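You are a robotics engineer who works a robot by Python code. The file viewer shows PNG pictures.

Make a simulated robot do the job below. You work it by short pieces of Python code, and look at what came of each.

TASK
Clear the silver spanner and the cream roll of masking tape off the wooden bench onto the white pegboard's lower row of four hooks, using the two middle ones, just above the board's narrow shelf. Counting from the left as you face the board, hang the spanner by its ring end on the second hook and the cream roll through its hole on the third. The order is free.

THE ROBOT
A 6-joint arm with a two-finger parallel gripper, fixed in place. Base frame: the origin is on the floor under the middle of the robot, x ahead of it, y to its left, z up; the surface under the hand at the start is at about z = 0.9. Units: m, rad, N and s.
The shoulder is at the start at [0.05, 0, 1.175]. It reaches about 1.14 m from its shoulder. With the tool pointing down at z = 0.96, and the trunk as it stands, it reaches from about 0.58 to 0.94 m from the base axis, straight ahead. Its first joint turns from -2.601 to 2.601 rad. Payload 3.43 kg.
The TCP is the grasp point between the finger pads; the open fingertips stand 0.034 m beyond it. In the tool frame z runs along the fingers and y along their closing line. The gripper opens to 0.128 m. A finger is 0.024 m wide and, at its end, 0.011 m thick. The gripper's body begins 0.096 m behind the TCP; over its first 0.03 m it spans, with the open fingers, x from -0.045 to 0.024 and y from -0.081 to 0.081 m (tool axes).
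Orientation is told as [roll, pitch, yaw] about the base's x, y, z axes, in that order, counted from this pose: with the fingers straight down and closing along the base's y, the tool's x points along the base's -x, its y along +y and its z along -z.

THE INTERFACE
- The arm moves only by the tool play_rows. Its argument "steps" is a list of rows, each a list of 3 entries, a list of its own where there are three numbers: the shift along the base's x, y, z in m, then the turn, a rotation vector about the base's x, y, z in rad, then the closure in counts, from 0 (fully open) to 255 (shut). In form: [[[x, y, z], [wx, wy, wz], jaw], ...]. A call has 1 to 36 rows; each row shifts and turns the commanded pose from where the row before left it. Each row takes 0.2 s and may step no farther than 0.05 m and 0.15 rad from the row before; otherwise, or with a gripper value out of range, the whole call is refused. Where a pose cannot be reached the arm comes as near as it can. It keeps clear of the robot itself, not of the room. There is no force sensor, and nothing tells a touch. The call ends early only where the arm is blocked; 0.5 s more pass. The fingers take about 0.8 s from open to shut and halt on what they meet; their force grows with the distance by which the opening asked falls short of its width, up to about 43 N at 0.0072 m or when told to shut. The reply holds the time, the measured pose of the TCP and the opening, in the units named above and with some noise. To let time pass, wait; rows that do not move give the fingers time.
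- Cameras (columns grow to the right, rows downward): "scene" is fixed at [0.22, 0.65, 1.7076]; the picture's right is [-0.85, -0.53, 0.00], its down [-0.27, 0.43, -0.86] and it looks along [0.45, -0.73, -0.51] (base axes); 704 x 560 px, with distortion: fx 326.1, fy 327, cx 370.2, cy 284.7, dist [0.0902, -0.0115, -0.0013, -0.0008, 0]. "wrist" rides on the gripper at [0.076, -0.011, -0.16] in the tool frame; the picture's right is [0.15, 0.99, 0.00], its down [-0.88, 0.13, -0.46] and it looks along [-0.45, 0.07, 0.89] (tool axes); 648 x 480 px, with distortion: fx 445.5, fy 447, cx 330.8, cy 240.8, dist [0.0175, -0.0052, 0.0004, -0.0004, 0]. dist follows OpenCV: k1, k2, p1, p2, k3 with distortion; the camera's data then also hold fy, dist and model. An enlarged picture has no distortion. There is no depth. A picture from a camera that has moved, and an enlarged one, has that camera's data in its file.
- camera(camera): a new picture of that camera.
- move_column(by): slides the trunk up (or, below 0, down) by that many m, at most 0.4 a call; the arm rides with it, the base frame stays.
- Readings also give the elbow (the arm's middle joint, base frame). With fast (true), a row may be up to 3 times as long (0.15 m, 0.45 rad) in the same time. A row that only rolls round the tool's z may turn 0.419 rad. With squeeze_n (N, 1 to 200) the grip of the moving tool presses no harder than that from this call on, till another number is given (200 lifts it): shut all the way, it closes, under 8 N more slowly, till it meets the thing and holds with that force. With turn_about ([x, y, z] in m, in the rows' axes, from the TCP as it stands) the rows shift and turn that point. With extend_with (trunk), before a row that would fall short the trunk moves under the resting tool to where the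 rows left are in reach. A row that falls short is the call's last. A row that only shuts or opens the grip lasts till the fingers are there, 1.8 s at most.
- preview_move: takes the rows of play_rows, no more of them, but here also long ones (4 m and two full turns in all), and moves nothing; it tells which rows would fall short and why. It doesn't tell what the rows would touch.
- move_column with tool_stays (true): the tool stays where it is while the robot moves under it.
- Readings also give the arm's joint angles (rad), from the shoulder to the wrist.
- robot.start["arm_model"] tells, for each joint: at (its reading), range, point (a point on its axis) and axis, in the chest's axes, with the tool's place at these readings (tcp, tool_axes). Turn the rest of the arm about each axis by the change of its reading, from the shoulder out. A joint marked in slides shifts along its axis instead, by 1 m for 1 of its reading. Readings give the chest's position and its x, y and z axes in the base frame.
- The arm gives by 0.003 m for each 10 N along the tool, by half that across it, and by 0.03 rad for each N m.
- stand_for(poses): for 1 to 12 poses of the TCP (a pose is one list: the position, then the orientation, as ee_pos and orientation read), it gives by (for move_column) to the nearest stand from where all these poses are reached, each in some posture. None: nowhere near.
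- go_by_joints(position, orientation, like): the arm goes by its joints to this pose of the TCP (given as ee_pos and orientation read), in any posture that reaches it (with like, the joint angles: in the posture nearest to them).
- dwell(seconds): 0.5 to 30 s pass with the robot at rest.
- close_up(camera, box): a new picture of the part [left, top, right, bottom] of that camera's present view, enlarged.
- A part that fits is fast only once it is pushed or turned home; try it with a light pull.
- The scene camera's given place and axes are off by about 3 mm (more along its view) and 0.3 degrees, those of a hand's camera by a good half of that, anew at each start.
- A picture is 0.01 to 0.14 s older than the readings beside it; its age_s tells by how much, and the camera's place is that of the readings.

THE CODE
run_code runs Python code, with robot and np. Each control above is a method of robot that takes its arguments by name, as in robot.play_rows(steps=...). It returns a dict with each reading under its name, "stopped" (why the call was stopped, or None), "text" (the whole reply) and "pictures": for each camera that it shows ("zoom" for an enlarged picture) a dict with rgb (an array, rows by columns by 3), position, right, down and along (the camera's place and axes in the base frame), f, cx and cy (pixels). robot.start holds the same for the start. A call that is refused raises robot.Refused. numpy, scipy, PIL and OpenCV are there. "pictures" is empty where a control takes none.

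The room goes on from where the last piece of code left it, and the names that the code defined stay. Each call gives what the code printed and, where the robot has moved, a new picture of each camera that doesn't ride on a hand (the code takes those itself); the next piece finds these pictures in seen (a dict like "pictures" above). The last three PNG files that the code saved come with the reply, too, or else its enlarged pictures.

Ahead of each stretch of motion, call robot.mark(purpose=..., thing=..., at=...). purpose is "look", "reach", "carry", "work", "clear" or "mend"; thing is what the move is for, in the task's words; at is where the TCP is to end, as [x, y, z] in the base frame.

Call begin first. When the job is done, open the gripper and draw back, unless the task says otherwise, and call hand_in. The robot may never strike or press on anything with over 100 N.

Request:
begin()

```text
The code runs in /workdir/runs/start0.
t: 0.0
ee_pos: [0.8079, -0.1688, 1.1141]
orientation: [0.0, 0.0, -0.001]
opening: 0.1281
joint angles: [0.22, 1.805, 0.0, 0.278, 0.0, -1.805, -0.22]
elbow: [0.7108, -0.1494, 1.3378]
trunk travel left (down, up): [-0.65, 0.06]
chest position: [0.0002, -0.0001, 1.1747]
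chest axes: [[1.0, 0.0, 0.0001], [0.0, 1.0, 0.0], [-0.0001, 0.0, 1.0]]
at 0 s; pictures: scene
```

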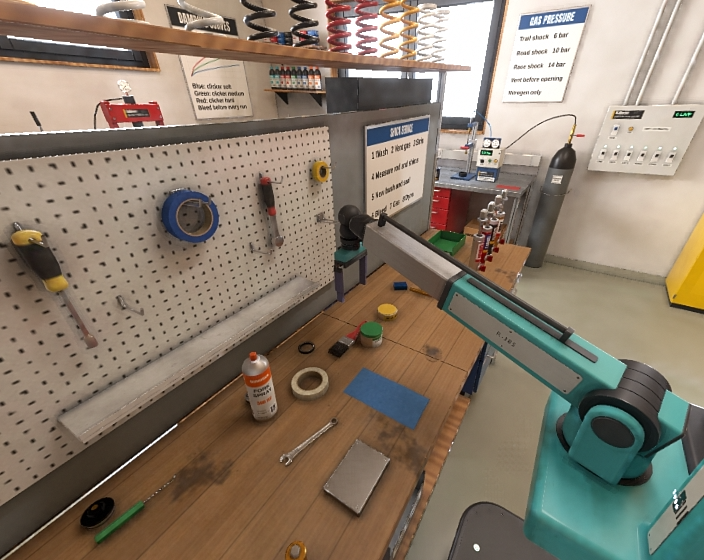

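```python
print(robot.start.keys())
print(robot.start['text'])
print(robot.start['arm_model'])
for k,v in robot.start['pictures'].items():
    print(k,{a:b for a,b in v.items() if a!='rgb'})
from PIL import Image
r=robot.camera(camera='wrist')
print(r['text'])
w=r['pictures']['wrist']
print({a:b for a,b in w.items() if a!='rgb'})
Image.fromarray(w['rgb']).save('w0.png')
z=robot.close_up(camera='scene',box=[0,120,352,440])
print({a:b for a,b in z['pictures']['zoom'].items() if a!='rgb'})
Image.fromarray(z['pictures']['zoom']['rgb']).save('z0.png')
z=robot.close_up(camera='scene',box=[220,330,400,490])
Image.fromarray(z['pictures']['zoom']['rgb']).save('z1.png')
```

```text
dict_keys(['stopped', 'text', 't', 'ee_pos', 'orientation', 'opening', 'joint angles', 'elbow', 'trunk travel left (down, up)', 'chest position', 'chest axes', 'pictures', 'arm_model'])
t: 0.0
ee_pos: [0.8079, -0.1688, 1.1141]
orientation: [0.0, 0.0, -0.001]
opening: 0.1281
joint angles: [0.22, 1.805, 0.0, 0.278, 0.0, -1.805, -0.22]
elbow: [0.7108, -0.1494, 1.3378]
trunk travel left (down, up): [-0.65, 0.06]
chest position: [0.0002, -0.0001, 1.1747]
chest axes: [[1.0, 0.0, 0.0001], [0.0, 1.0, 0.0], [-0.0001, 0.0, 1.0]]
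{'at': [0.21991, 1.80519, 0.0, 0.27786, 0.0, -1.80519, -0.21991], 'range': [[-2.56563, 2.56563], [0.66323, 2.40855], [0.0, 0.0], [0.0, 0.38397], [-2.86234, 2.86234], [-2.00713, 2.00713], [-3.00197, 3.00197]], 'point': [[0.0501, 0.0, -0.1298], [0.0501, 0.0, 0.0002], [0.4298, -0.0849, 0.093], [0.7126, -0.1481, 0.1622], [0.7126, -0.1481, 0.1622], [0.8075, -0.1693, 0.1854], [0.8075, -0.1693, 0.1204]], 'axis': [[-0.0001, 0.0, -1.0], [-0.2181, -0.9759, 0.0], [0.0, 0.0, 0.0], [0.9493, -0.2122, 0.2321], [0.9493, -0.2122, 0.2321], [-0.2182, -0.9759, 0.0], [-0.0001, 0.0, -1.0]], 'slides': [False, False, False, True, False, False, False], 'tcp': [0.8075, -0.1693, -0.0606], 'tool_axes': [[-1.0, 0.0001, 0.0001], [0.0001, 1.0, 0.0], [-0.0001, 0.0, -1.0]]}
scene {'position': array([0.22  , 0.65  , 1.7076]), 'right': array([-0.8499, -0.5269,  0.    ]), 'down': array([-0.268 ,  0.4323, -0.861 ]), 'along': array([ 0.4537, -0.7318, -0.5086]), 'f': 326.1, 'cx': 370.2, 'cy': 284.7, 'fy': 327.0, 'dist': array([ 0.0902, -0.0115, -0.0013, -0.0008,  0.    ]), 'model': 'radial', 'age_s': 0.045}
wrist {'position': array([ 0.7313, -0.1818,  1.2741]), 'right': array([-0.1477,  0.989 ,  0.0014]), 'down': array([0.88  , 0.1308, 0.4565]), 'along': array([ 0.4513,  0.0687, -0.8897]), 'f': 445.5, 'cx': 330.8, 'cy': 240.8, 'fy': 447.0, 'dist': array([ 0.0175, -0.0052,  0.0004, -0.0004,  0.    ]), 'model': 'radial', 'age_s': 0.026}
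taken
{'position': array([ 0.7313, -0.1818,  1.2741]), 'right': array([-0.1477,  0.989 ,  0.0014]), 'down': array([0.88  , 0.1308, 0.4565]), 'along': array([ 0.4513,  0.0687, -0.8897]), 'f': 445.5, 'cx': 330.8, 'cy': 240.8, 'fy': 447.0, 'dist': array([ 0.0175, -0.0052,  0.0004, -0.0004,  0.    ]), 'model': 'radial', 'age_s': 0.026}
{'position': array([0.22  , 0.65  , 1.7076]), 'right': array([-0.8499, -0.5269,  0.    ]), 'down': array([-0.268 ,  0.4323, -0.861 ]), 'along': array([ 0.4537, -0.7318, -0.5086]), 'f': 587.4, 'cx': 616.2, 'cy': 289.0, 'age_s': 0.045}
at 0 s; pictures: w0.png, z0.png, z1.png
```

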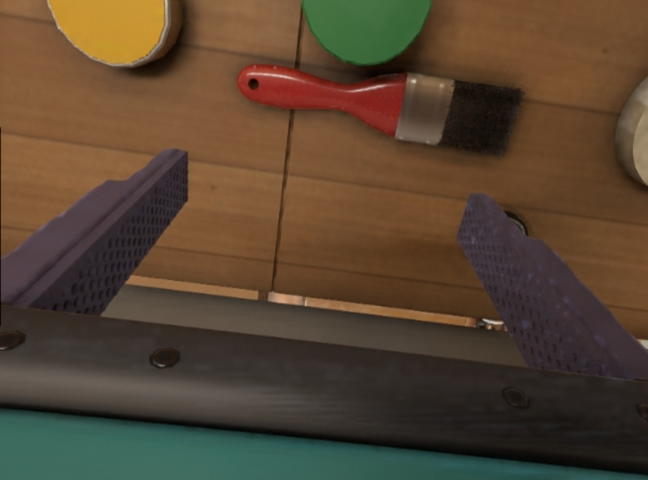

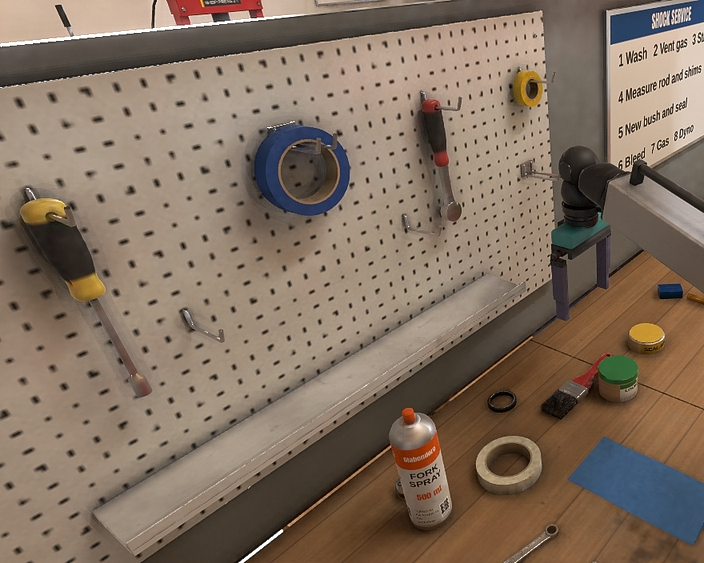

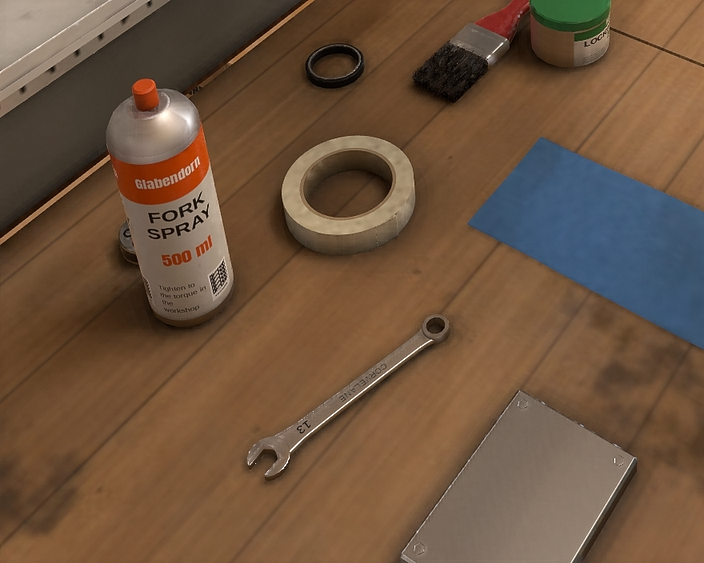

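```python
Z={}
def zoom(name,box,cam='scene'):
    z=robot.close_up(camera=cam,box=box)['pictures']['zoom']
    Z[name]=z
    Image.fromarray(z['rgb']).save(name+'.png')
    print(name,z['rgb'].shape,{a:b for a,b in z.items() if a in('f','cx','cy')})
    return z
zoom('a',[0,220,220,500])
zoom('b',[90,260,190,340])
zoom('c',[230,190,350,290])
```

```text
a (563, 704, 3) {'f': 685.2, 'cx': 718.8, 'cy': 132.2}
b (563, 704, 3) {'f': 2364.2, 'cx': 1948.2, 'cy': 172.9}
c (563, 704, 3) {'f': 1856.7, 'cx': 801.3, 'cy': 533.0}
at 0 s; pictures: a.png, b.png, c.png
```

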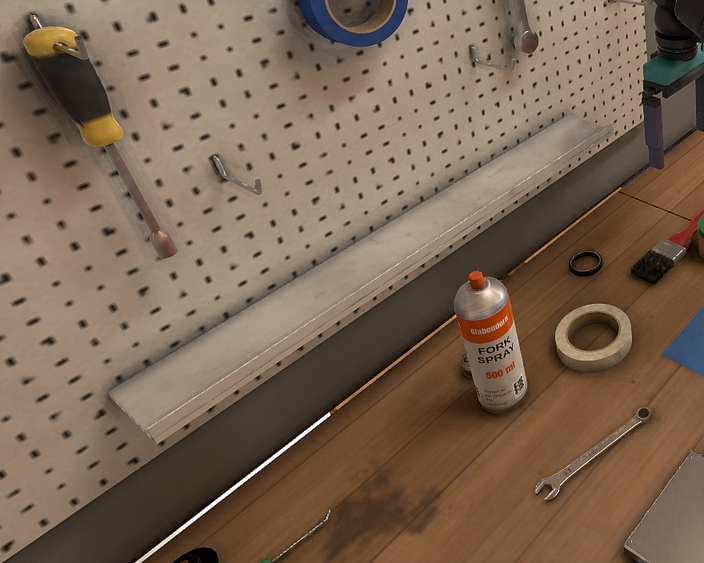

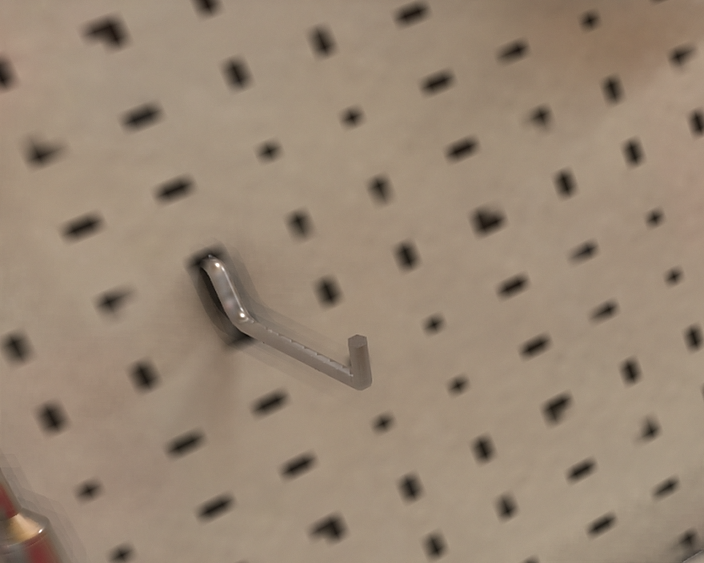

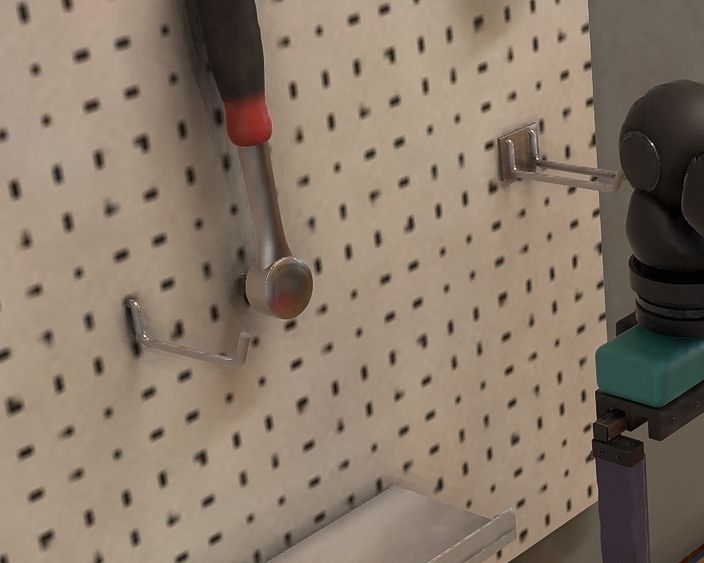

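```python
import cv2
np.set_printoptions(precision=4,suppress=True)
S=robot.start['pictures']['scene']; W0=w
def ray(p,u,v):
    if 'dist' in p and p['dist'] is not None:
        K=np.array([[p['f'],0,p['cx']],[0,p.get('fy',p['f']),p['cy']],[0,0,1]])
        x,y=cv2.undistortPointsIter(np.array([[[u,v]]],float),K,np.array(p['dist']),None,None,(3,50,1e-9))[0,0]
    else:
        x=(u-p['cx'])/p['f'];y=(v-p['cy'])/p.get('fy',p['f'])
    d=np.array(p['right'])*x+np.array(p['down'])*y+np.array(p['along'])
    return np.array(p['position'],float),d/np.linalg.norm(d)
def hit(p,u,v,ax,val):
    o,d=ray(p,u,v);return o+d*(val-o[ax])/d[ax]
def tri(*obs):
    A=np.zeros((3,3));b=np.zeros(3);R=[]
    for p,u,v in obs:
        o,d=ray(p,u,v);M=np.eye(3)-np.outer(d,d);A+=M;b+=M@o;R.append((o,M))
    X=np.linalg.solve(A,b)
    return X,[round(float(np.linalg.norm(M@(X-o))),4) for o,M in R]
def proj(p,X):
    X=np.atleast_2d(X)-np.array(p['position'])
    c=np.stack([X@p['right'],X@p['down'],X@p['along']],1)
    K=np.array([[p['f'],0,p['cx']],[0,p.get('fy',p['f']),p['cy']],[0,0,1]])
    d=np.array(p['dist']) if 'dist' in p else np.zeros(5)
    return cv2.projectPoints(c,np.zeros(3),np.zeros(3),K,d)[0][:,0]
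zoom('d',[290,290,410,386])
zoom('e',[270,405,350,469])
zoom('f',[280,360,340,408])
```

```text
d (563, 704, 3) {'f': 1922.0, 'cx': 469.7, 'cy': -29.5}
e (563, 704, 3) {'f': 2917.2, 'cx': 879.2, 'cy': -1047.9}
f (563, 704, 3) {'f': 3864.2, 'cx': 1056.9, 'cy': -879.1}
at 0 s; pictures: d.png, e.png, f.png
```

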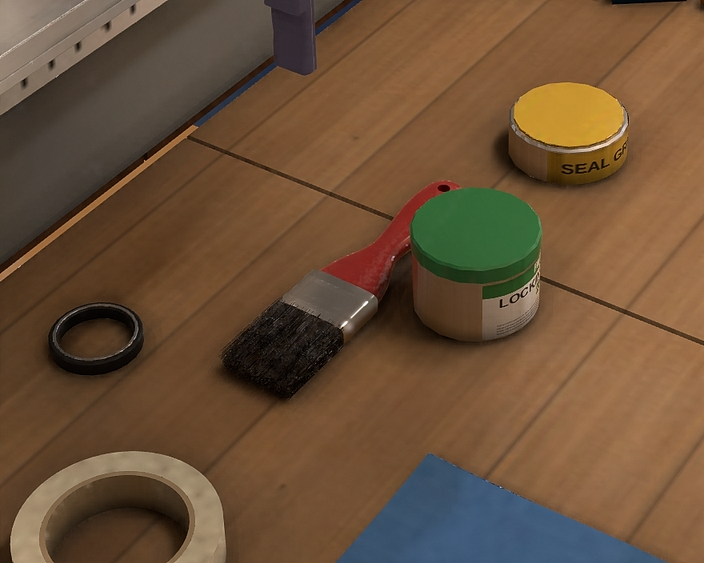

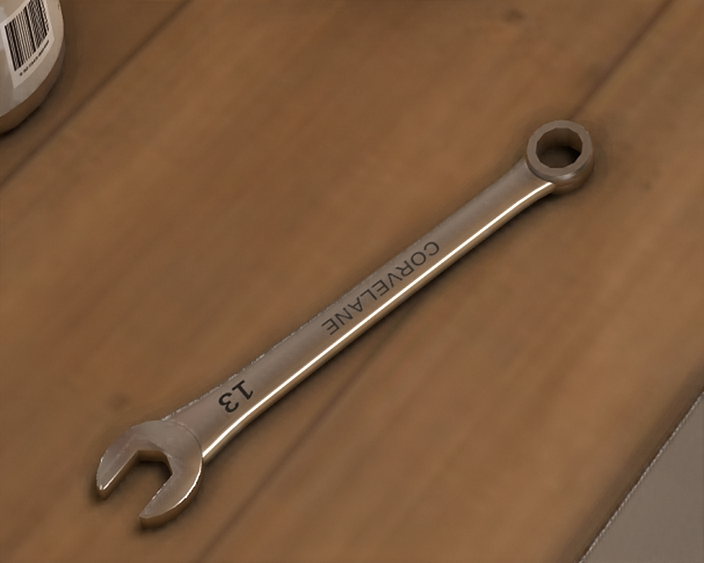

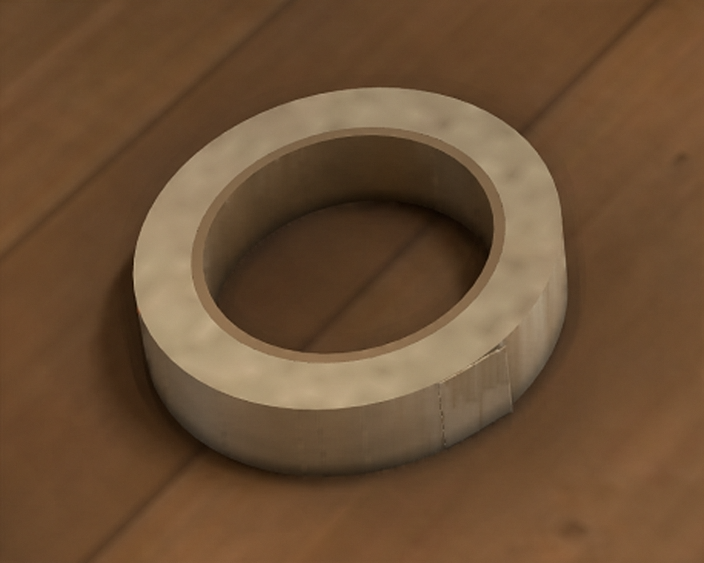

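```python
print('brush hole',tri((Z['d'],443,188),(W0,253,84)))
print('seam end',tri((Z['d'],188,137),(W0,273,290)))
print('ferrule corner',tri((Z['d'],281,300),(W0,440,143)))
for z in (0.895,0.9,0.905):
    print(z,'seam',hit(Z['d'],188,137,2,z),hit(Z['d'],700,341,2,z),hit(W0,273,290,2,z),hit(W0,298,60,2,z))
print('ring',hit(Z['e'],559,148,2,0.908),'open',hit(Z['e'],150,460,2,0.906),hit(Z['e'],120,505,2,0.906))
for uv in [(134,275),(563,225),(380,87),(320,409)]:
    print(hit(Z['f'],*uv,2,0.924))
print('can',hit(S,263,408,2,0.9))
for uv in [(140,560),(330,414),(620,190)]: print(hit(Z['a'],*uv,2,0.9))
zoom('g',[0,100,352,380]);
zoom('h',[0,380,225,560]);
```

```text
brush hole (array([ 0.7889, -0.2329,  0.9155]), [0.0001, 0.0001])
seam end (array([ 0.9842, -0.2015,  0.9024]), [0.0016, 0.0016])
ferrule corner (array([ 0.8117, -0.0799,  0.9171]), [0.0, 0.0])
0.895 seam [ 0.9934 -0.2099  0.895 ] [ 0.5816 -0.2072  0.895 ] [ 0.9874 -0.2022  0.895 ] [ 0.7691 -0.2018  0.895 ]
0.9 seam [ 0.9886 -0.2046  0.9   ] [ 0.5794 -0.2019  0.9   ] [ 0.984  -0.2019  0.9   ] [ 0.7686 -0.2015  0.9   ]
0.905 seam [ 0.9839 -0.1993  0.905 ] [ 0.5772 -0.1967  0.905 ] [ 0.9806 -0.2016  0.905 ] [ 0.7681 -0.2013  0.905 ]
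ring [0.6257 0.189  0.908 ] open [0.6635 0.3334 0.906 ] [0.6612 0.3478 0.906 ]
[0.8101 0.162  0.924 ]
[0.7244 0.0883 0.924 ]
[0.7998 0.0747 0.924 ]
[0.7385 0.1701 0.924 ]
can [0.8335 0.2571 0.9   ]
[0.9953 0.637  0.9   ]
[0.993  0.4113 0.9   ]
[ 0.9893 -0.2106  0.9   ]
g (563, 704, 3) {'f': 671.8, 'cx': 704.7, 'cy': 368.6}
h (563, 704, 3) {'f': 1075.5, 'cx': 1128.4, 'cy': -289.1}
at 0 s; pictures: g.png, h.png
```

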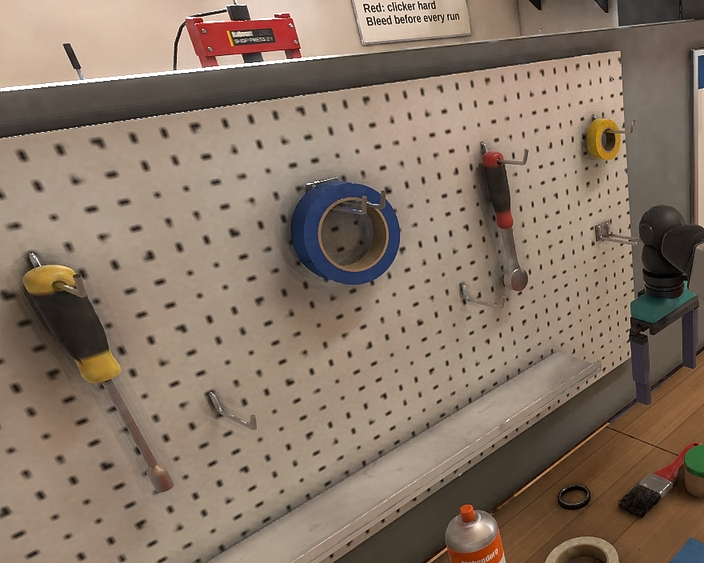

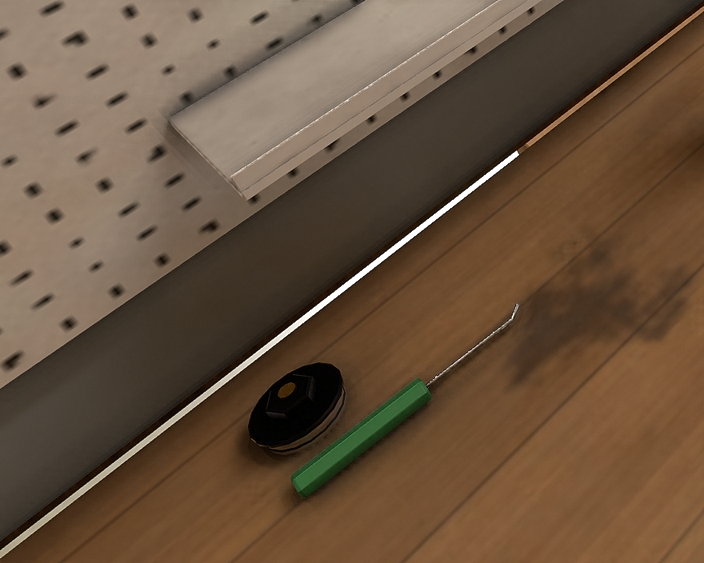

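```python
for x in (0.96,0.98,1.0):
    print('x',x)
    for n,p,u,v in [('h2 top',Z['b'],208,260),('h2 elbow',Z['b'],243,322),('h3 top',Z['c'],131,301),('h3 elbow',Z['c'],142,340),('h4',Z['c'],520,155),('shelf L',Z['h'],170,120),('shelf R',Z['c'],395,485),('u1',Z['g'],33,255),('u2',Z['g'],322,185),('u3',Z['g'],484,146),('u4',Z['g'],597,117),('TR',Z['g'],620,51),('BR',Z['g'],630,360),('top',Z['g'],5,137),('bot',Z['h'],5,385)]:
        print(n,hit(p,u,v,0,x))
print(proj(S,[[0.98,y,1.28] for y in (0.6,0.7,0.8)]))
```

```text
x 0.96
h2 top [0.96   0.423  1.3337]
h2 elbow [0.96   0.4213 1.3108]
h3 top [0.96   0.0949 1.3339]
h3 elbow [0.96   0.093  1.3117]
h4 [ 0.96   -0.2096  1.3204]
shelf L [0.96   0.5847 1.1498]
shelf R [ 0.96   -0.0683  1.151 ]
u1 [0.96   0.4974 1.5084]
u2 [0.96   0.2476 1.5076]
u3 [0.96   0.0179 1.5065]
u4 [ 0.96   -0.2175  1.5081]
TR [ 0.96   -0.2861  1.5983]
BR [ 0.96   -0.2605  1.0401]
top [0.96   0.4783 1.5981]
bot [0.96   0.7065 1.0466]
x 0.98
h2 top [0.98   0.4169 1.3236]
h2 elbow [0.98   0.4151 1.3001]
h3 top [0.98   0.0799 1.3238]
h3 elbow [0.98   0.0779 1.301 ]
h4 [ 0.98   -0.2328  1.3099]
shelf L [0.98   0.583  1.1347]
shelf R [ 0.98   -0.0877  1.136 ]
u1 [0.98   0.4933 1.5031]
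u2 [0.98   0.2367 1.5022]
u3 [0.98   0.0008 1.5011]
u4 [ 0.98   -0.2409  1.5027]
TR [ 0.98   -0.3114  1.5953]
BR [ 0.98   -0.2851  1.0221]
top [0.98   0.4737 1.5952]
bot [0.98   0.708  1.0287]
x 1.0
h2 top [1.     0.4107 1.3135]
h2 elbow [1.     0.4089 1.2894]
h3 top [1.     0.0649 1.3137]
h3 elbow [1.     0.0629 1.2903]
h4 [ 1.     -0.2561  1.2995]
shelf L [1.     0.5812 1.1196]
shelf R [ 1.     -0.1072  1.1209]
u1 [1.     0.4892 1.4977]
u2 [1.     0.2259 1.4968]
u3 [ 1.     -0.0163  1.4956]
u4 [ 1.     -0.2644  1.4973]
TR [ 1.     -0.3367  1.5924]
BR [ 1.     -0.3097  1.004 ]
top [1.     0.469  1.5922]
bot [1.     0.7095 1.0108]
[[   2.8126  369.1024]
 [ -99.1097  414.0977]
 [-238.7706  476.4354]]
at 0 s; pictures: none, as the robot has not moved
```

```python
zoom('h2',[105,285,155,325]);zoom('h3',[240,230,285,266]);zoom('w1',[448,260,648,420],'wrist')
```

```text
h2 (563, 704, 3) {'f': 4771.3, 'cx': 3714.1, 'cy': -6.9}
h3 (563, 704, 3) {'f': 5145.4, 'cx': 2029.3, 'cy': 851.4}
w1 (481, 648, 3) {'f': 1348.2, 'cx': -329.6, 'cy': -57.3}
at 0 s; pictures: h2.png, h3.png, w1.png
```

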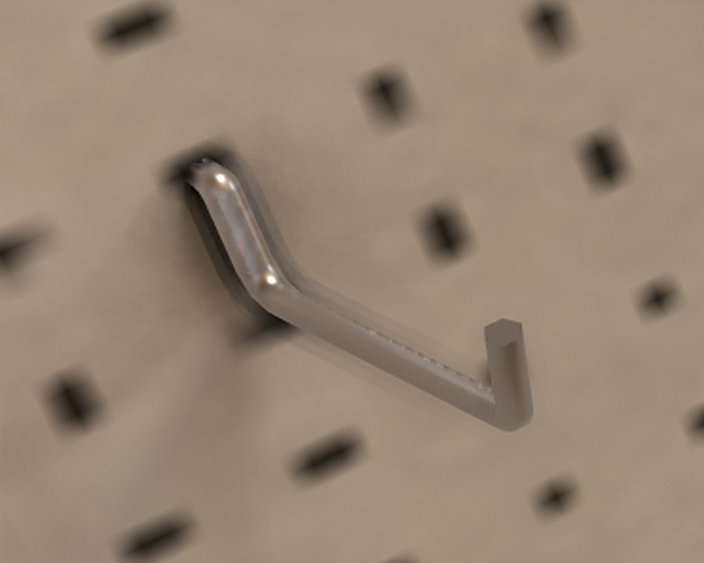

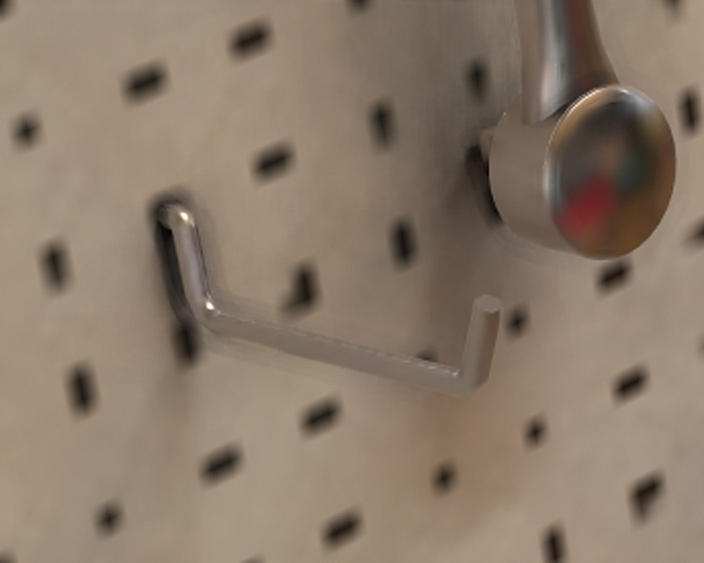

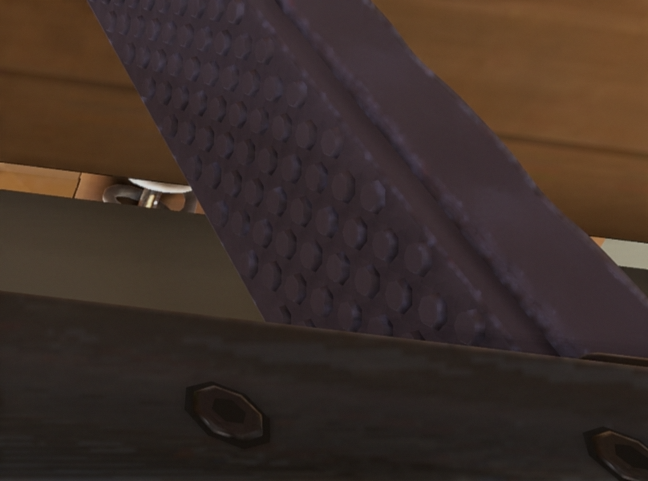

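```python
# rectify the board on plane x=1.0
def rect(p,x,y0,y1,z0,z1,res=0.001):
    ys=np.arange(y0,y1,-res);zs=np.arange(z1,z0,-res)
    Y,Zz=np.meshgrid(ys,zs)
    P=np.stack([np.full(Y.size,x),Y.ravel(),Zz.ravel()],1)-p['position']
    c=np.stack([P@p['right'],P@p['down'],P@p['along']],1)
    u=(c[:,0]/c[:,2]*p['f']+p['cx']).reshape(Y.shape).astype(np.float32);v=(c[:,1]/c[:,2]*p['f']+p['cy']).reshape(Y.shape).astype(np.float32)
    return cv2.remap(p['rgb'],u,v,cv2.INTER_LINEAR)
R_=rect(Z['g'],1.0,0.65,-0.4,1.0,1.62)
Image.fromarray(R_).save('rect.png')
g=R_[150:400,100:600].astype(float).mean(2)
for ax in (0,1):
    s=g.mean(ax);s=s-np.convolve(s,np.ones(27)/27,'same');s=s[20:-20]
    ps=np.arange(20,35,0.02);a=[abs((s*np.exp(2j*np.pi*np.arange(len(s))/q)).sum()) for q in ps];print(ps[np.argmax(a)])
for n,pts in [('h2',[(213,178),(264,290),(514,414),(503,332)]),('h3',[(178,217),(208,316),(470,381),(487,304)])]:
    y=hit(Z[n],*pts[1],0,0.997)[1]
    print(n,[hit(Z[n],*q,1,y) for q in pts])
y=hit(Z['h'],170,120,0,1.0)[1]
print([hit(Z['h'],*q,1,y) for q in [(170,120),(238,190),(232,180),(243,198)]])
```

```text
26.379999999999864
26.459999999999862
h2 [array([0.9975, 0.4107, 1.3127]), array([0.997 , 0.4107, 1.2922]), array([0.9234, 0.4107, 1.2965]), array([0.9153, 0.4107, 1.3141])]
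h3 [array([1.0001, 0.0638, 1.3115]), array([0.997 , 0.0638, 1.2915]), array([0.9251, 0.0638, 1.2956]), array([0.9169, 0.0638, 1.3132])]
[array([1.    , 0.5812, 1.1196]), array([0.9133, 0.5812, 1.1117]), array([0.9108, 0.5812, 1.1232]), array([0.9144, 0.5812, 1.1029])]
at 0 s; pictures: rect.png
```

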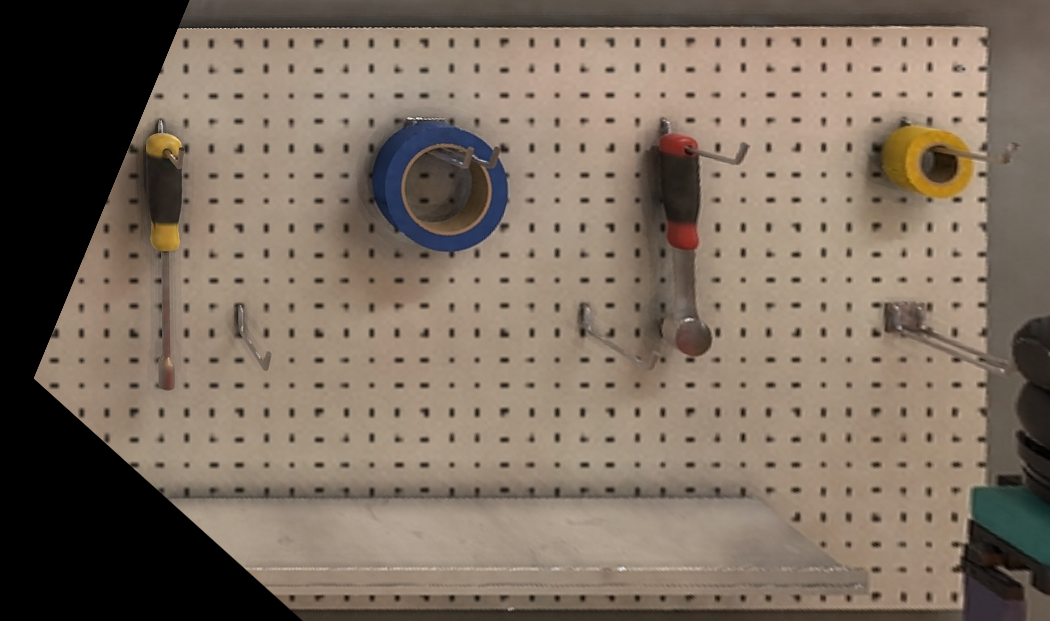

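```python
from scipy.spatial.transform import Rotation as Rot, Slerp, RotationSpline
from scipy.interpolate import CubicSpline, PchipInterpolator
from scipy.optimize import least_squares
def circ(c,r,n=(0,0,1),N=200):
    n=np.array(n,float);n/=np.linalg.norm(n);a=np.cross(n,[0.3,0.9,0.1]);a/=np.linalg.norm(a);b=np.cross(n,a)
    t=np.linspace(0,2*np.pi,N);return np.array(c)+r*(np.outer(np.cos(t),a)+np.outer(np.sin(t),b))
def fitc(p,pts,z):
    P=np.array([hit(p,u,v,2,z)[:2] for u,v in pts])
    s=least_squares(lambda q:np.linalg.norm(P-q[:2],axis=1)-q[2],[*P.mean(0),0.03]);return s.x,np.abs(s.fun).max()
top=[(134,275),(563,235),(380,87),(320,409),(440,384),(180,168),(500,118),(200,379)]
bot=[(320,474),(445,449),(200,442),(512,413)]
for z in (0.922,0.926,0.93): print(z,fitc(Z['f'],top,z))
print('inner',fitc(Z['f'],[(204,270),(493,222),(370,135),(320,353)],0.926))
print('bot',fitc(Z['f'],bot+[(148,365),(567,300)],0.902))
print('can',[hit(Z['a'],u,v,2,0.902) for u,v in [(480,400),(527,392),(500,413)]])
R0=np.diag([-1.,1,-1])
def Rt(yaw,pitch=0):  # yaw about z with fingers down, then tipped forward toward the board by pitch (deg)
    return Rot.from_euler('y',-pitch,degrees=True)*Rot.from_euler('z',yaw,degrees=True)*Rot.from_matrix(R0)
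def Rmeas(r): return Rot.from_euler('xyz',r['orientation'])*Rot.from_matrix(R0)
def ori(R): return (R*Rot.from_matrix(R0).inv()).as_euler('xyz')
cmd={'p':np.array([0.8078,-0.1692,1.1141]),'R':Rt(0),'j':0}
def plan(wps,v=0.04,wv=0.12,jaw=None,ease=True,start=None):
    st=start or cmd
    P=np.array([st['p']]+[np.array(w[0],float) for w in wps]);Rs=Rot.concatenate([st['R']]+[w[1] for w in wps])
    d=[max(np.linalg.norm(P[i+1]-P[i])/v,(Rs[i+1]*Rs[i].inv()).magnitude()/wv,1e-3) for i in range(len(P)-1)]
    s=np.r_[0,np.cumsum(d)]
    fp=PchipInterpolator(s,P) if len(P)>2 else (lambda t:P[0]+np.outer(t/s[-1],P[1]-P[0]))
    fr=Slerp(s,Rs)
    tt=np.linspace(0,s[-1],600);pp=fp(tt);rr=fr(tt)
    c=np.r_[0,np.cumsum(np.maximum(np.linalg.norm(np.diff(pp,axis=0),axis=1)/v,(rr[1:]*rr[:-1].inv()).magnitude()/wv)+1e-9)]
    n=max(1,int(np.ceil(c[-1]+(1.5 if ease else 0))))
    wgt=np.ones(n)
    if ease and n>=4: wgt[0]=0.45;wgt[-1]=0.3;wgt[-2]=0.75
    t=np.interp(np.cumsum(wgt)/wgt.sum()*c[-1],c,tt);t[-1]=s[-1]
    pp=fp(t);rr=fr(np.clip(t,0,s[-1]))
    return [(pp[i],rr[i],(st['j'] if jaw is None else (jaw((i+1)/n) if callable(jaw) else jaw))) for i in range(n)]
def torows(path):
    p,R=cmd['p'],cmd['R'];rows=[]
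    for q,Q,j in path:
        rows.append([[float(x) for x in q-p],[float(x) for x in (Q*R.inv()).as_rotvec()],int(round(j))]);p,R=q,Q
    return rows
def play(path,**k):
    global last
    r=robot.play_rows(steps=torows(path),**k);last=r
    cmd.update(p=np.array(path[-1][0]),R=path[-1][1],j=path[-1][2])
    print(r['text']);print('err',np.array(r['ee_pos'])-cmd['p'],(Rmeas(r)*cmd['R'].inv()).as_rotvec());return r
def prev(path): print(len(path),robot.preview_move(steps=torows(path))['text'])
PW={}
def wpic(name):
    r=robot.camera(camera='wrist');p=r['pictures']['wrist'];PW[name]=p;Image.fromarray(p['rgb']).save(name+'.png');return p
# own kinematics
AM=robot.start['arm_model']
def fk(q,chest=np.array([0.0002,-0.0001,1.1747])):
    T=np.eye(4)
    for i in range(7):
        a=np.array(AM['axis'][i]);dq=q[i]-AM['at'][i];M=np.eye(4)
        if not a.any():continue
        if AM['slides'][i]:M[:3,3]=a*dq
        else:
            Rr=Rot.from_rotvec(a*dq).as_matrix();pt=np.array(AM['point'][i]);M[:3,:3]=Rr;M[:3,3]=pt-Rr@pt
        T=T@M
    return T[:3,:3]@AM['tcp']+T[:3,3]+chest,Rot.from_matrix(T[:3,:3]@np.array(AM['tool_axes']).T)
def ik(p,R,q0):
    def f(q):
        a,b=fk(q);return np.r_[a-p,0.3*(b*R.inv()).as_rotvec(),q[2]]
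    return least_squares(f,q0).x
def joints(path,q0,every=1):
    q=np.array(q0,float)
    for i,(p,R,j) in enumerate(path):
        q=ik(p,R,q)
        if i%every==0 or i==len(path)-1:print(i,p,np.round(q,2))
    return q
pa=plan([((0.772,-0.02,1.095),Rt(15)),((0.766,0.122,1.01),Rt(30))])
prev(pa);q=joints(pa,robot.start['joint angles'],3)
```

```text
0.922 (array([0.7707, 0.1213, 0.0569]), np.float64(0.0005907928172062676))
0.926 (array([0.7679, 0.124 , 0.0566]), np.float64(0.0005877847073227083))
0.93 (array([0.7651, 0.1267, 0.0563]), np.float64(0.0005847765974318075))
inner (array([0.7682, 0.1241, 0.0382]), np.float64(9.85847584887567e-05))
bot (array([0.767 , 0.1248, 0.0564]), np.float64(0.0014946471084706786))
can [array([0.835 , 0.2885, 0.902 ]), array([0.7892, 0.2444, 0.902 ]), array([0.7954, 0.2887, 0.902 ])]
10 every row is in reach
0 [ 0.8026 -0.1529  1.1138] [ 0.2   1.81  0.    0.27  0.   -1.81 -0.23]
3 [ 0.7746 -0.0437  1.0999] [ 0.06  1.8  -0.    0.23  0.   -1.8  -0.28]
6 [0.7674 0.061  1.0582] [-0.08  1.75 -0.    0.21 -0.   -1.75 -0.32]
9 [0.766 0.122 1.01 ] [-0.17  1.68 -0.    0.21 -0.   -1.68 -0.35]
at 0 s; pictures: scene
```

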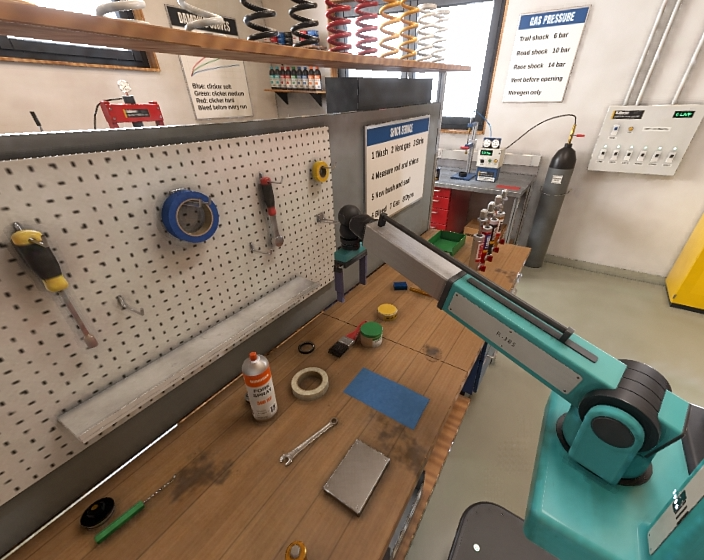

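```python
robot.mark(purpose='reach',thing='cream roll of masking tape',at=[0.768,0.124,0.939])
pa=plan([((0.772,-0.02,1.095),Rt(18)),((0.766,0.123,1.0),Rt(40))])
play(pa);p=wpic('w2')
im=p['rgb'].copy()
for r_ in (0.0566,0.0382):
    for u,v in proj(p,circ((0.768,0.124,0.926),r_,N=60)): cv2.circle(im,(int(round(u)),int(round(v))),1,(0,255,0),-1)
Image.fromarray(im).resize((1296,960)).save('w2o.png')
```

```text
t: 2.4
ee_pos: [0.7648, 0.1238, 1.0007]
orientation: [-0.003, 0.003, 0.695]
opening: 0.1281
joint angles: [-0.173, 1.669, 0.0, 0.209, -0.005, -1.669, -0.522]
elbow: [0.6668, 0.1059, 1.2378]
joints allow a turn about the tool's z of: [3.491, -2.443]
trunk travel left (down, up): [-0.65, 0.06]
chest position: [0.0002, -0.0001, 1.1748]
chest axes: [[1.0, 0.0, 0.0001], [0.0, 1.0, 0.0], [-0.0001, 0.0, 1.0]]
err [-0.0012  0.0008  0.0007] [-0.0042  0.0004 -0.0031]
at 2 s; pictures: scene, w2.png, w2o.png
```

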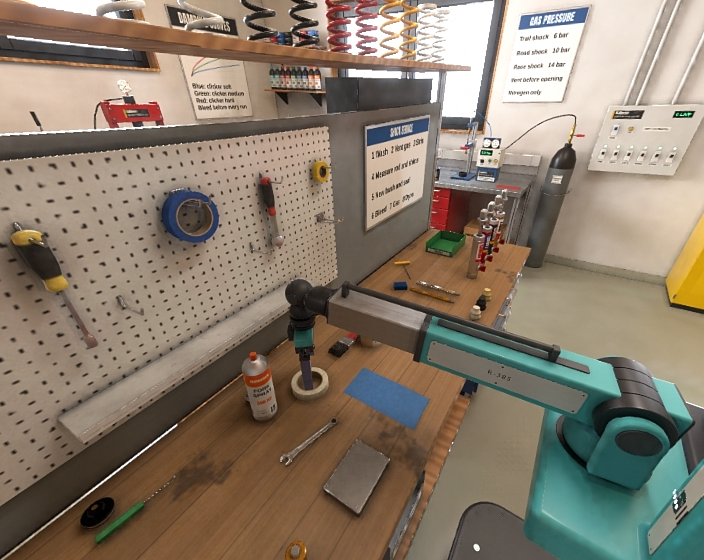

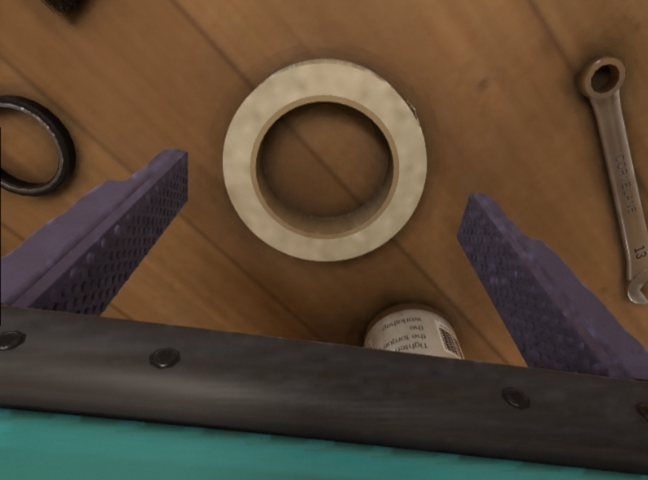

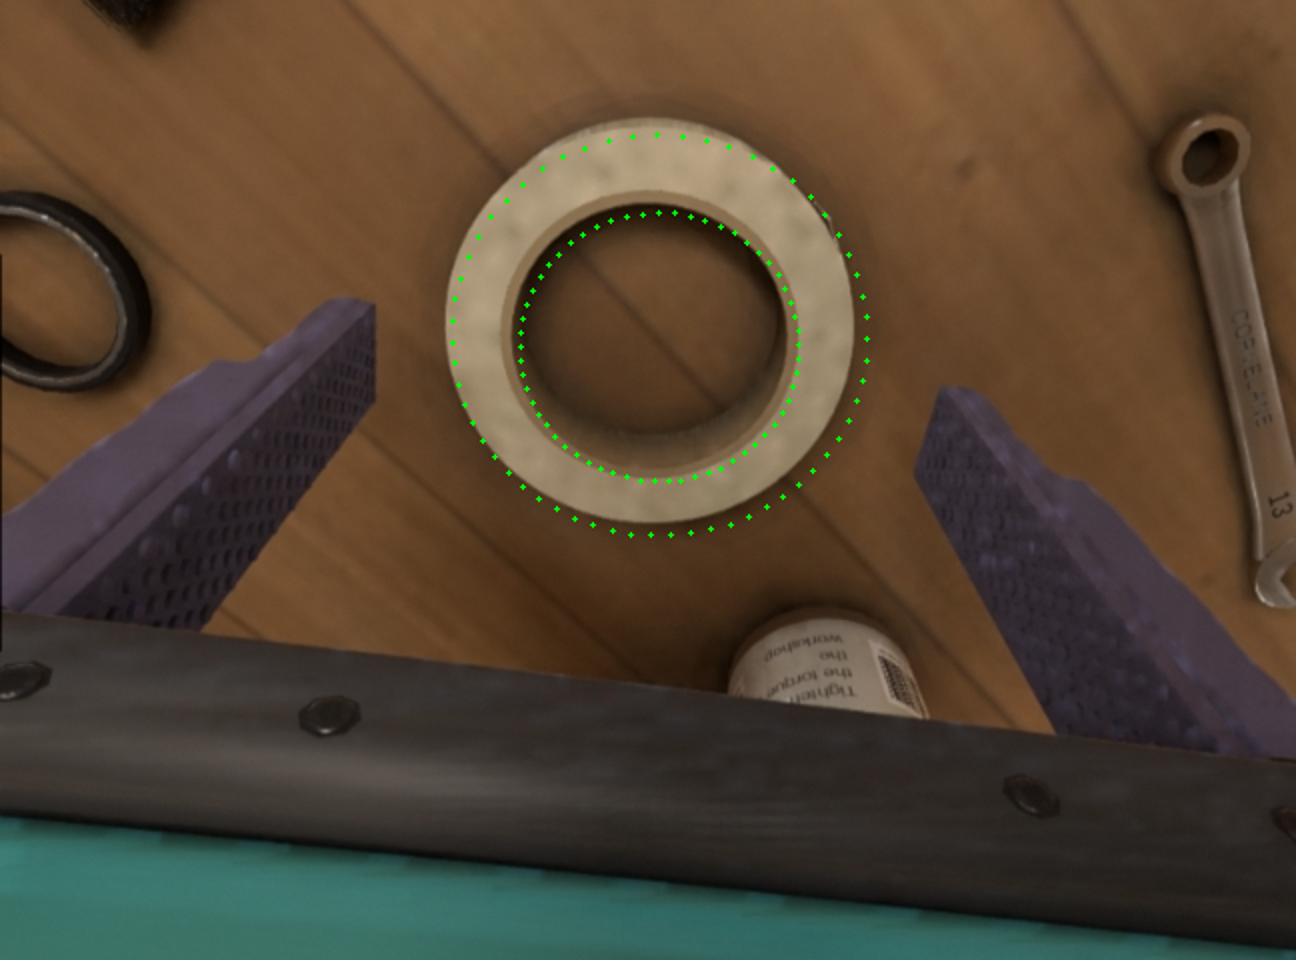

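```python
p=PW['w2'];r2=last
pts=np.array([(446,325),(853,322),(655,522),(650,126),(505,468),(800,460),(510,180)])/2-0.25
for z in (0.922,0.926):print(z,fitc(p,pts,z), fitc(p,np.array([(513,335),(785,335),(650,204),(650,468)])/2-0.25,z))
Rm=Rmeas(last);tp=np.array(last['ee_pos'])
for q in [(0.012,-0.064,0.034),(-0.012,-0.064,0.034),(0.012,0.064,0.034),(-0.012,0.064,0.034)]:
    print(q,proj(p,tp+Rm.apply(q)))
zoom('ws1',[540,40,648,120],'wrist');zoom('wf1',[130,130,250,220],'wrist');zoom('wf2',[420,170,540,260],'wrist')
for n in ('wf1','wf2'):
    print(n,[proj(Z[n],tp+Rm.apply(q))[0] for q in [(0.012,-0.064,0.034),(-0.012,-0.064,0.034),(0.012,0.064,0.034),(-0.012,0.064,0.034)]])
```

```text
0.922 (array([0.7691, 0.1208, 0.0563]), np.float64(0.0007314662661481175)) (array([0.7689, 0.1207, 0.0377]), np.float64(7.908658038965205e-05))
0.926 (array([0.7681, 0.1199, 0.0553]), np.float64(0.0007191364509676126)) (array([0.768 , 0.1197, 0.037 ]), np.float64(7.775347326812593e-05))
(0.012, -0.064, 0.034) [[194.4775 157.081 ]]
(-0.012, -0.064, 0.034) [[194.1139 206.9415]]
(0.012, 0.064, 0.034) [[474.7867 196.7335]]
(-0.012, 0.064, 0.034) [[460.3255 242.5908]]
ws1 (481, 648, 3) {'f': 2696.5, 'cx': -1258.9, 'cy': 1204.8}
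wf1 (481, 648, 3) {'f': 2393.6, 'cx': 1077.9, 'cy': 592.2}
wf2 (481, 648, 3) {'f': 2391.4, 'cx': -475.2, 'cy': 378.4}
wf1 [array([347.2287, 144.7856]), array([344.9762, 411.1383]), array([1850.3996,  356.4975]), array([1773.0591,  601.6969])]
wf2 [array([-1205.1998,   -68.6032]), array([-1207.4501,   197.5048]), array([296.5896, 142.9141]), array([219.3201, 387.8882])]
at 2 s; pictures: ws1.png, wf1.png, wf2.png
```

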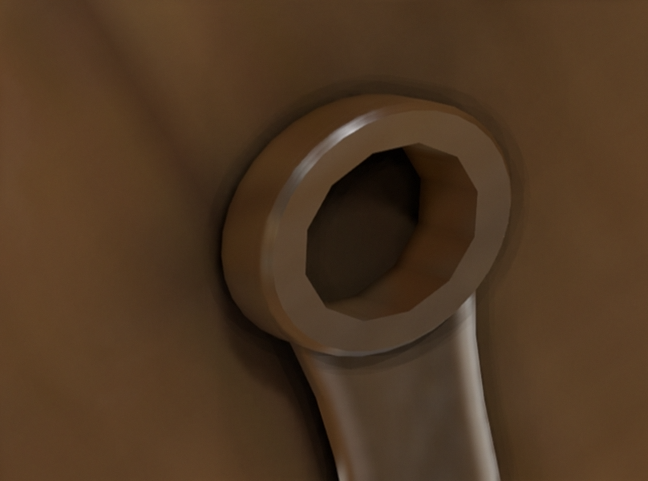

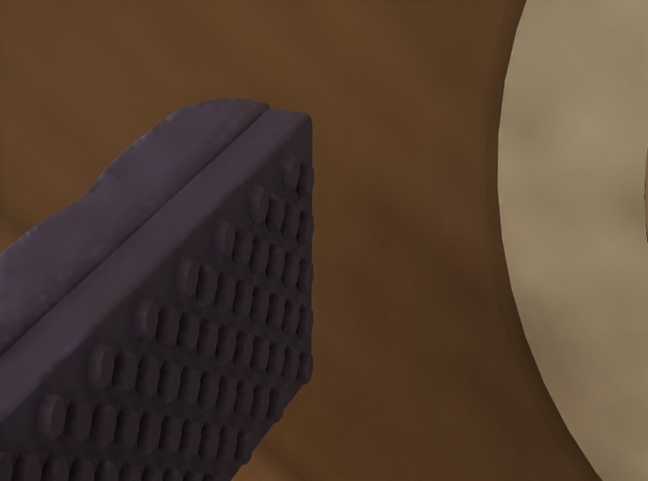

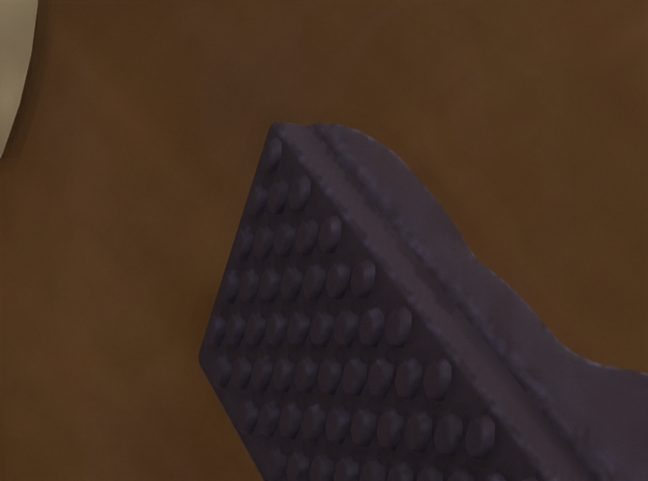

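```python
pa=plan([((0.7685,0.1228,0.940),Rt(40))],v=0.025)
pa.append((pa[-1][0],pa[-1][1],255))
play(pa,squeeze_n=25);p=wpic('w3');rgrasp=last
zoom('s3',[270,330,360,402]);
```

```text
t: 3.6
ee_pos: [0.7677, 0.1233, 0.9581]
orientation: [-0.003, 0.002, 0.693]
opening: 0.1281
joint angles: [-0.171, 1.613, 0.0, 0.208, -0.003, -1.611, -0.522]
elbow: [0.6682, 0.1083, 1.2023]
joints allow a turn about the tool's z of: [3.491, -2.443]
trunk travel left (down, up): [-0.65, 0.06]
chest position: [0.0002, 0.0, 1.1747]
chest axes: [[1.0, 0.0, 0.0001], [0.0, 1.0, -0.0001], [-0.0001, 0.0001, 1.0]]
stopped in row 4: the arm was blocked; the commanded pose is now the measured one
err [-0.0008  0.0005  0.0181] [-0.0036 -0.0004 -0.0051]
s3 (563, 704, 3) {'f': 2576.1, 'cx': 783.2, 'cy': -352.7}
at 4 s; pictures: scene, w3.png, s3.png
```

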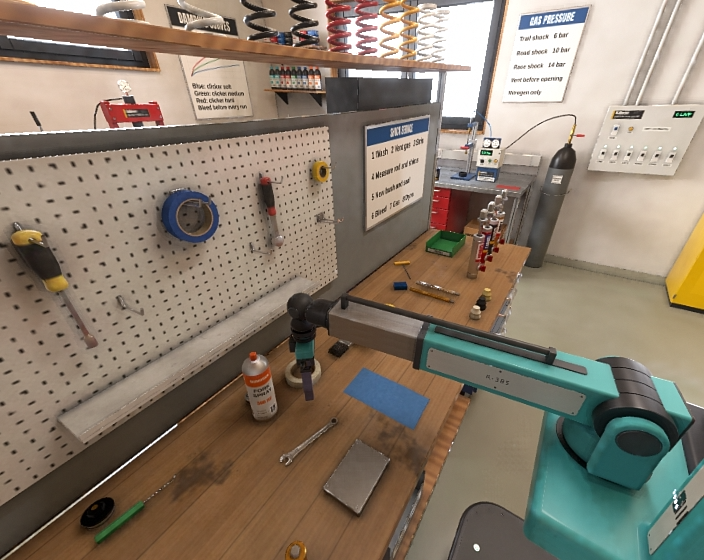

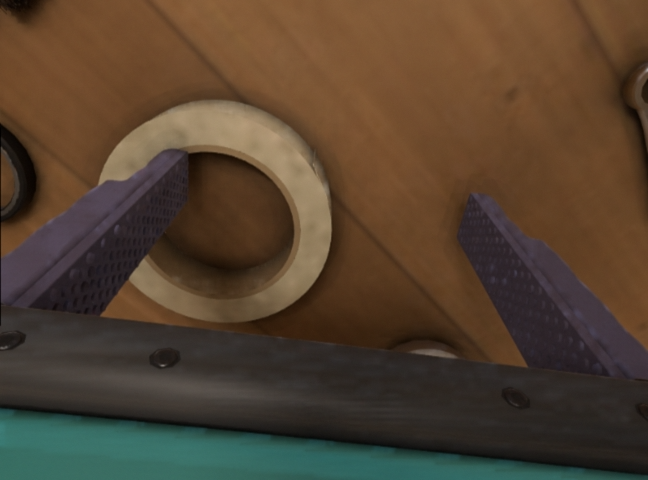

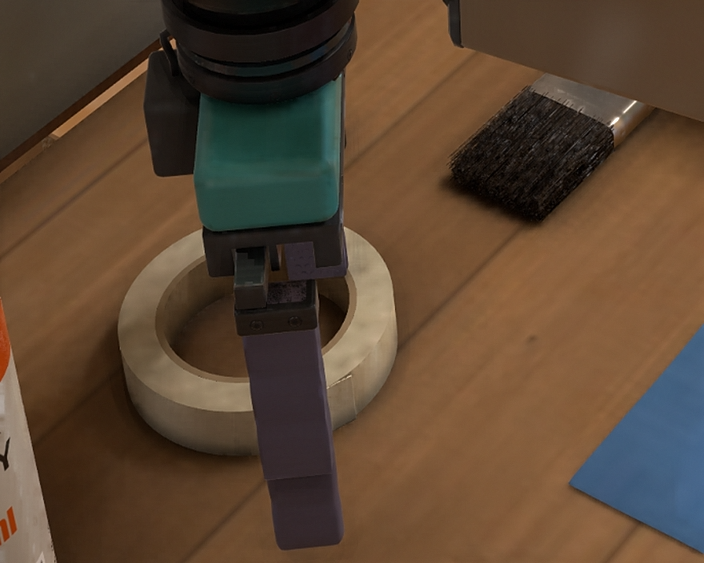

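```python
def sync(r=None):
    r=r or last
    cmd.update(p=np.array(r['ee_pos']),R=Rmeas(r))
sync();cmd['j']=0
def wc(p):
    q=dict(p);q['position']=np.array(p['position'])+0.0022*np.array(p['right'])+0.0022*np.array(p['down']);return q
p=wpic('w4');r=robot.camera(camera='wrist');print(r.keys())
zoom('w4z',[60,70,380,330],'wrist')
top=[(119,330),(392,280),(220,410),(150,385),(352,377),(160,250),(370,243)]
for z in (0.922,0.926):print(fitc(Z['s3'],top,z))
Rm=Rmeas(last);tp=np.array(last['ee_pos'])
for q in [(0.012,-0.064,0.034),(-0.012,-0.075,0.034),(0.012,0.064,0.034),(-0.012,0.075,0.034),(0.012,0.075,0.034)]:
    print(q,tp+Rm.apply(q),proj(Z['s3'],tp+Rm.apply(q)))
```

```text
dict_keys(['stopped', 'text', 'taken', 'pictures'])
w4z (481, 648, 3) {'f': 828.6, 'cx': 528.4, 'cy': 315.9}
(array([0.8215, 0.0966, 0.0571]), np.float64(0.002200152153962784))
(array([0.8185, 0.0994, 0.0569]), np.float64(0.002188949750710746))
(0.012, -0.064, 0.034) [0.7994 0.0663 0.9243] [[345.7118 278.7591]]
(-0.012, -0.075, 0.034) [0.8249 0.0731 0.9243] [[288.8396 265.9287]]
(0.012, 0.064, 0.034) [0.7176 0.1647 0.9239] [[343.3638 519.4899]]
(-0.012, 0.075, 0.034) [0.729  0.1885 0.9239] [[278.5453 549.8945]]
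(0.012, 0.075, 0.034) [0.7106 0.1732 0.9239] [[343.1375 542.7013]]
at 4 s; pictures: w4.png, w4z.png
```

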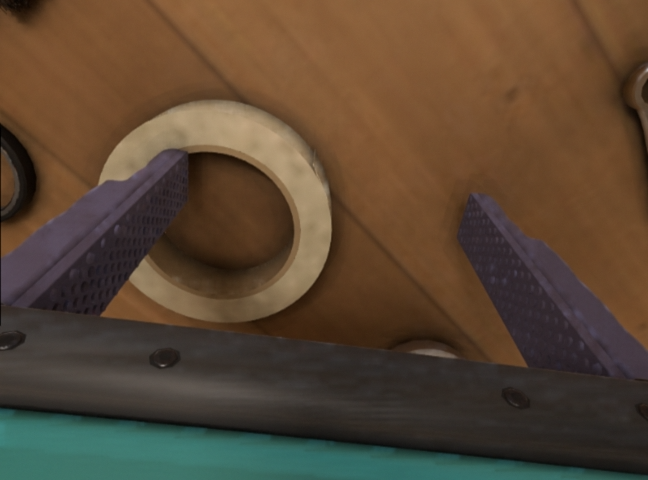

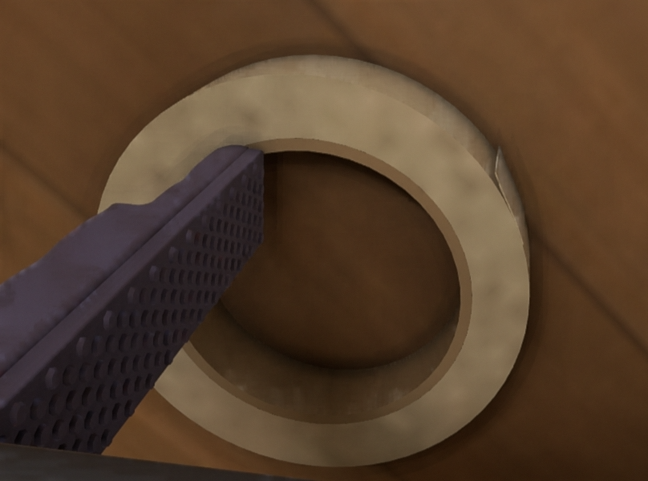

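```python
pz=wc(Z['w4z'])
inn=[(300,151),(380,172),(440,230),(460,295),(440,372),(330,423),(250,405),(195,355)]
print(fitc(pz,inn,0.925))
robot.mark(purpose='mend',thing='cream roll of masking tape',at=[0.7715,0.099,0.98])
pa=plan([((0.7677,0.1233,0.978),Rt(40))],v=0.025,ease=False,jaw=0)
st=dict(p=pa[-1][0],R=pa[-1][1],j=0)
pa+=plan([((0.768,0.112,0.988),Rt(62)),((0.7715,0.099,0.98),Rt(90))],wv=0.14,jaw=lambda t:min(155,155*t*1.4),start=st)
play(pa);p=wpic('w5')
im=p['rgb'].copy()
for r_ in (0.0566,0.0382):
    for u,v in proj(wc(p),circ((0.819,0.099,0.925),r_,N=60)): cv2.circle(im,(int(round(u)),int(round(v))),1,(0,255,0),-1)
Image.fromarray(im).resize((1296,960)).save('w5o.png')
```

```text
(array([0.8211, 0.1003, 0.0391]), np.float64(0.0008440283633330617))
t: 5.9
ee_pos: [0.7711, 0.0981, 0.9794]
orientation: [0.0, 0.0, 1.572]
opening: 0.0738
joint angles: [-0.134, 1.642, 0.0, 0.209, 0.002, -1.641, -1.438]
elbow: [0.6722, 0.0845, 1.221]
joints allow a turn about the tool's z of: [4.363, -1.571]
trunk travel left (down, up): [-0.65, 0.06]
chest position: [0.0003, -0.0001, 1.1747]
chest axes: [[1.0, 0.0, 0.0], [0.0, 1.0, 0.0], [0.0, 0.0, 1.0]]
err [-0.0004 -0.0009 -0.0006] [0.     0.     0.0012]
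at 6 s; pictures: scene, w5.png, w5o.png
```

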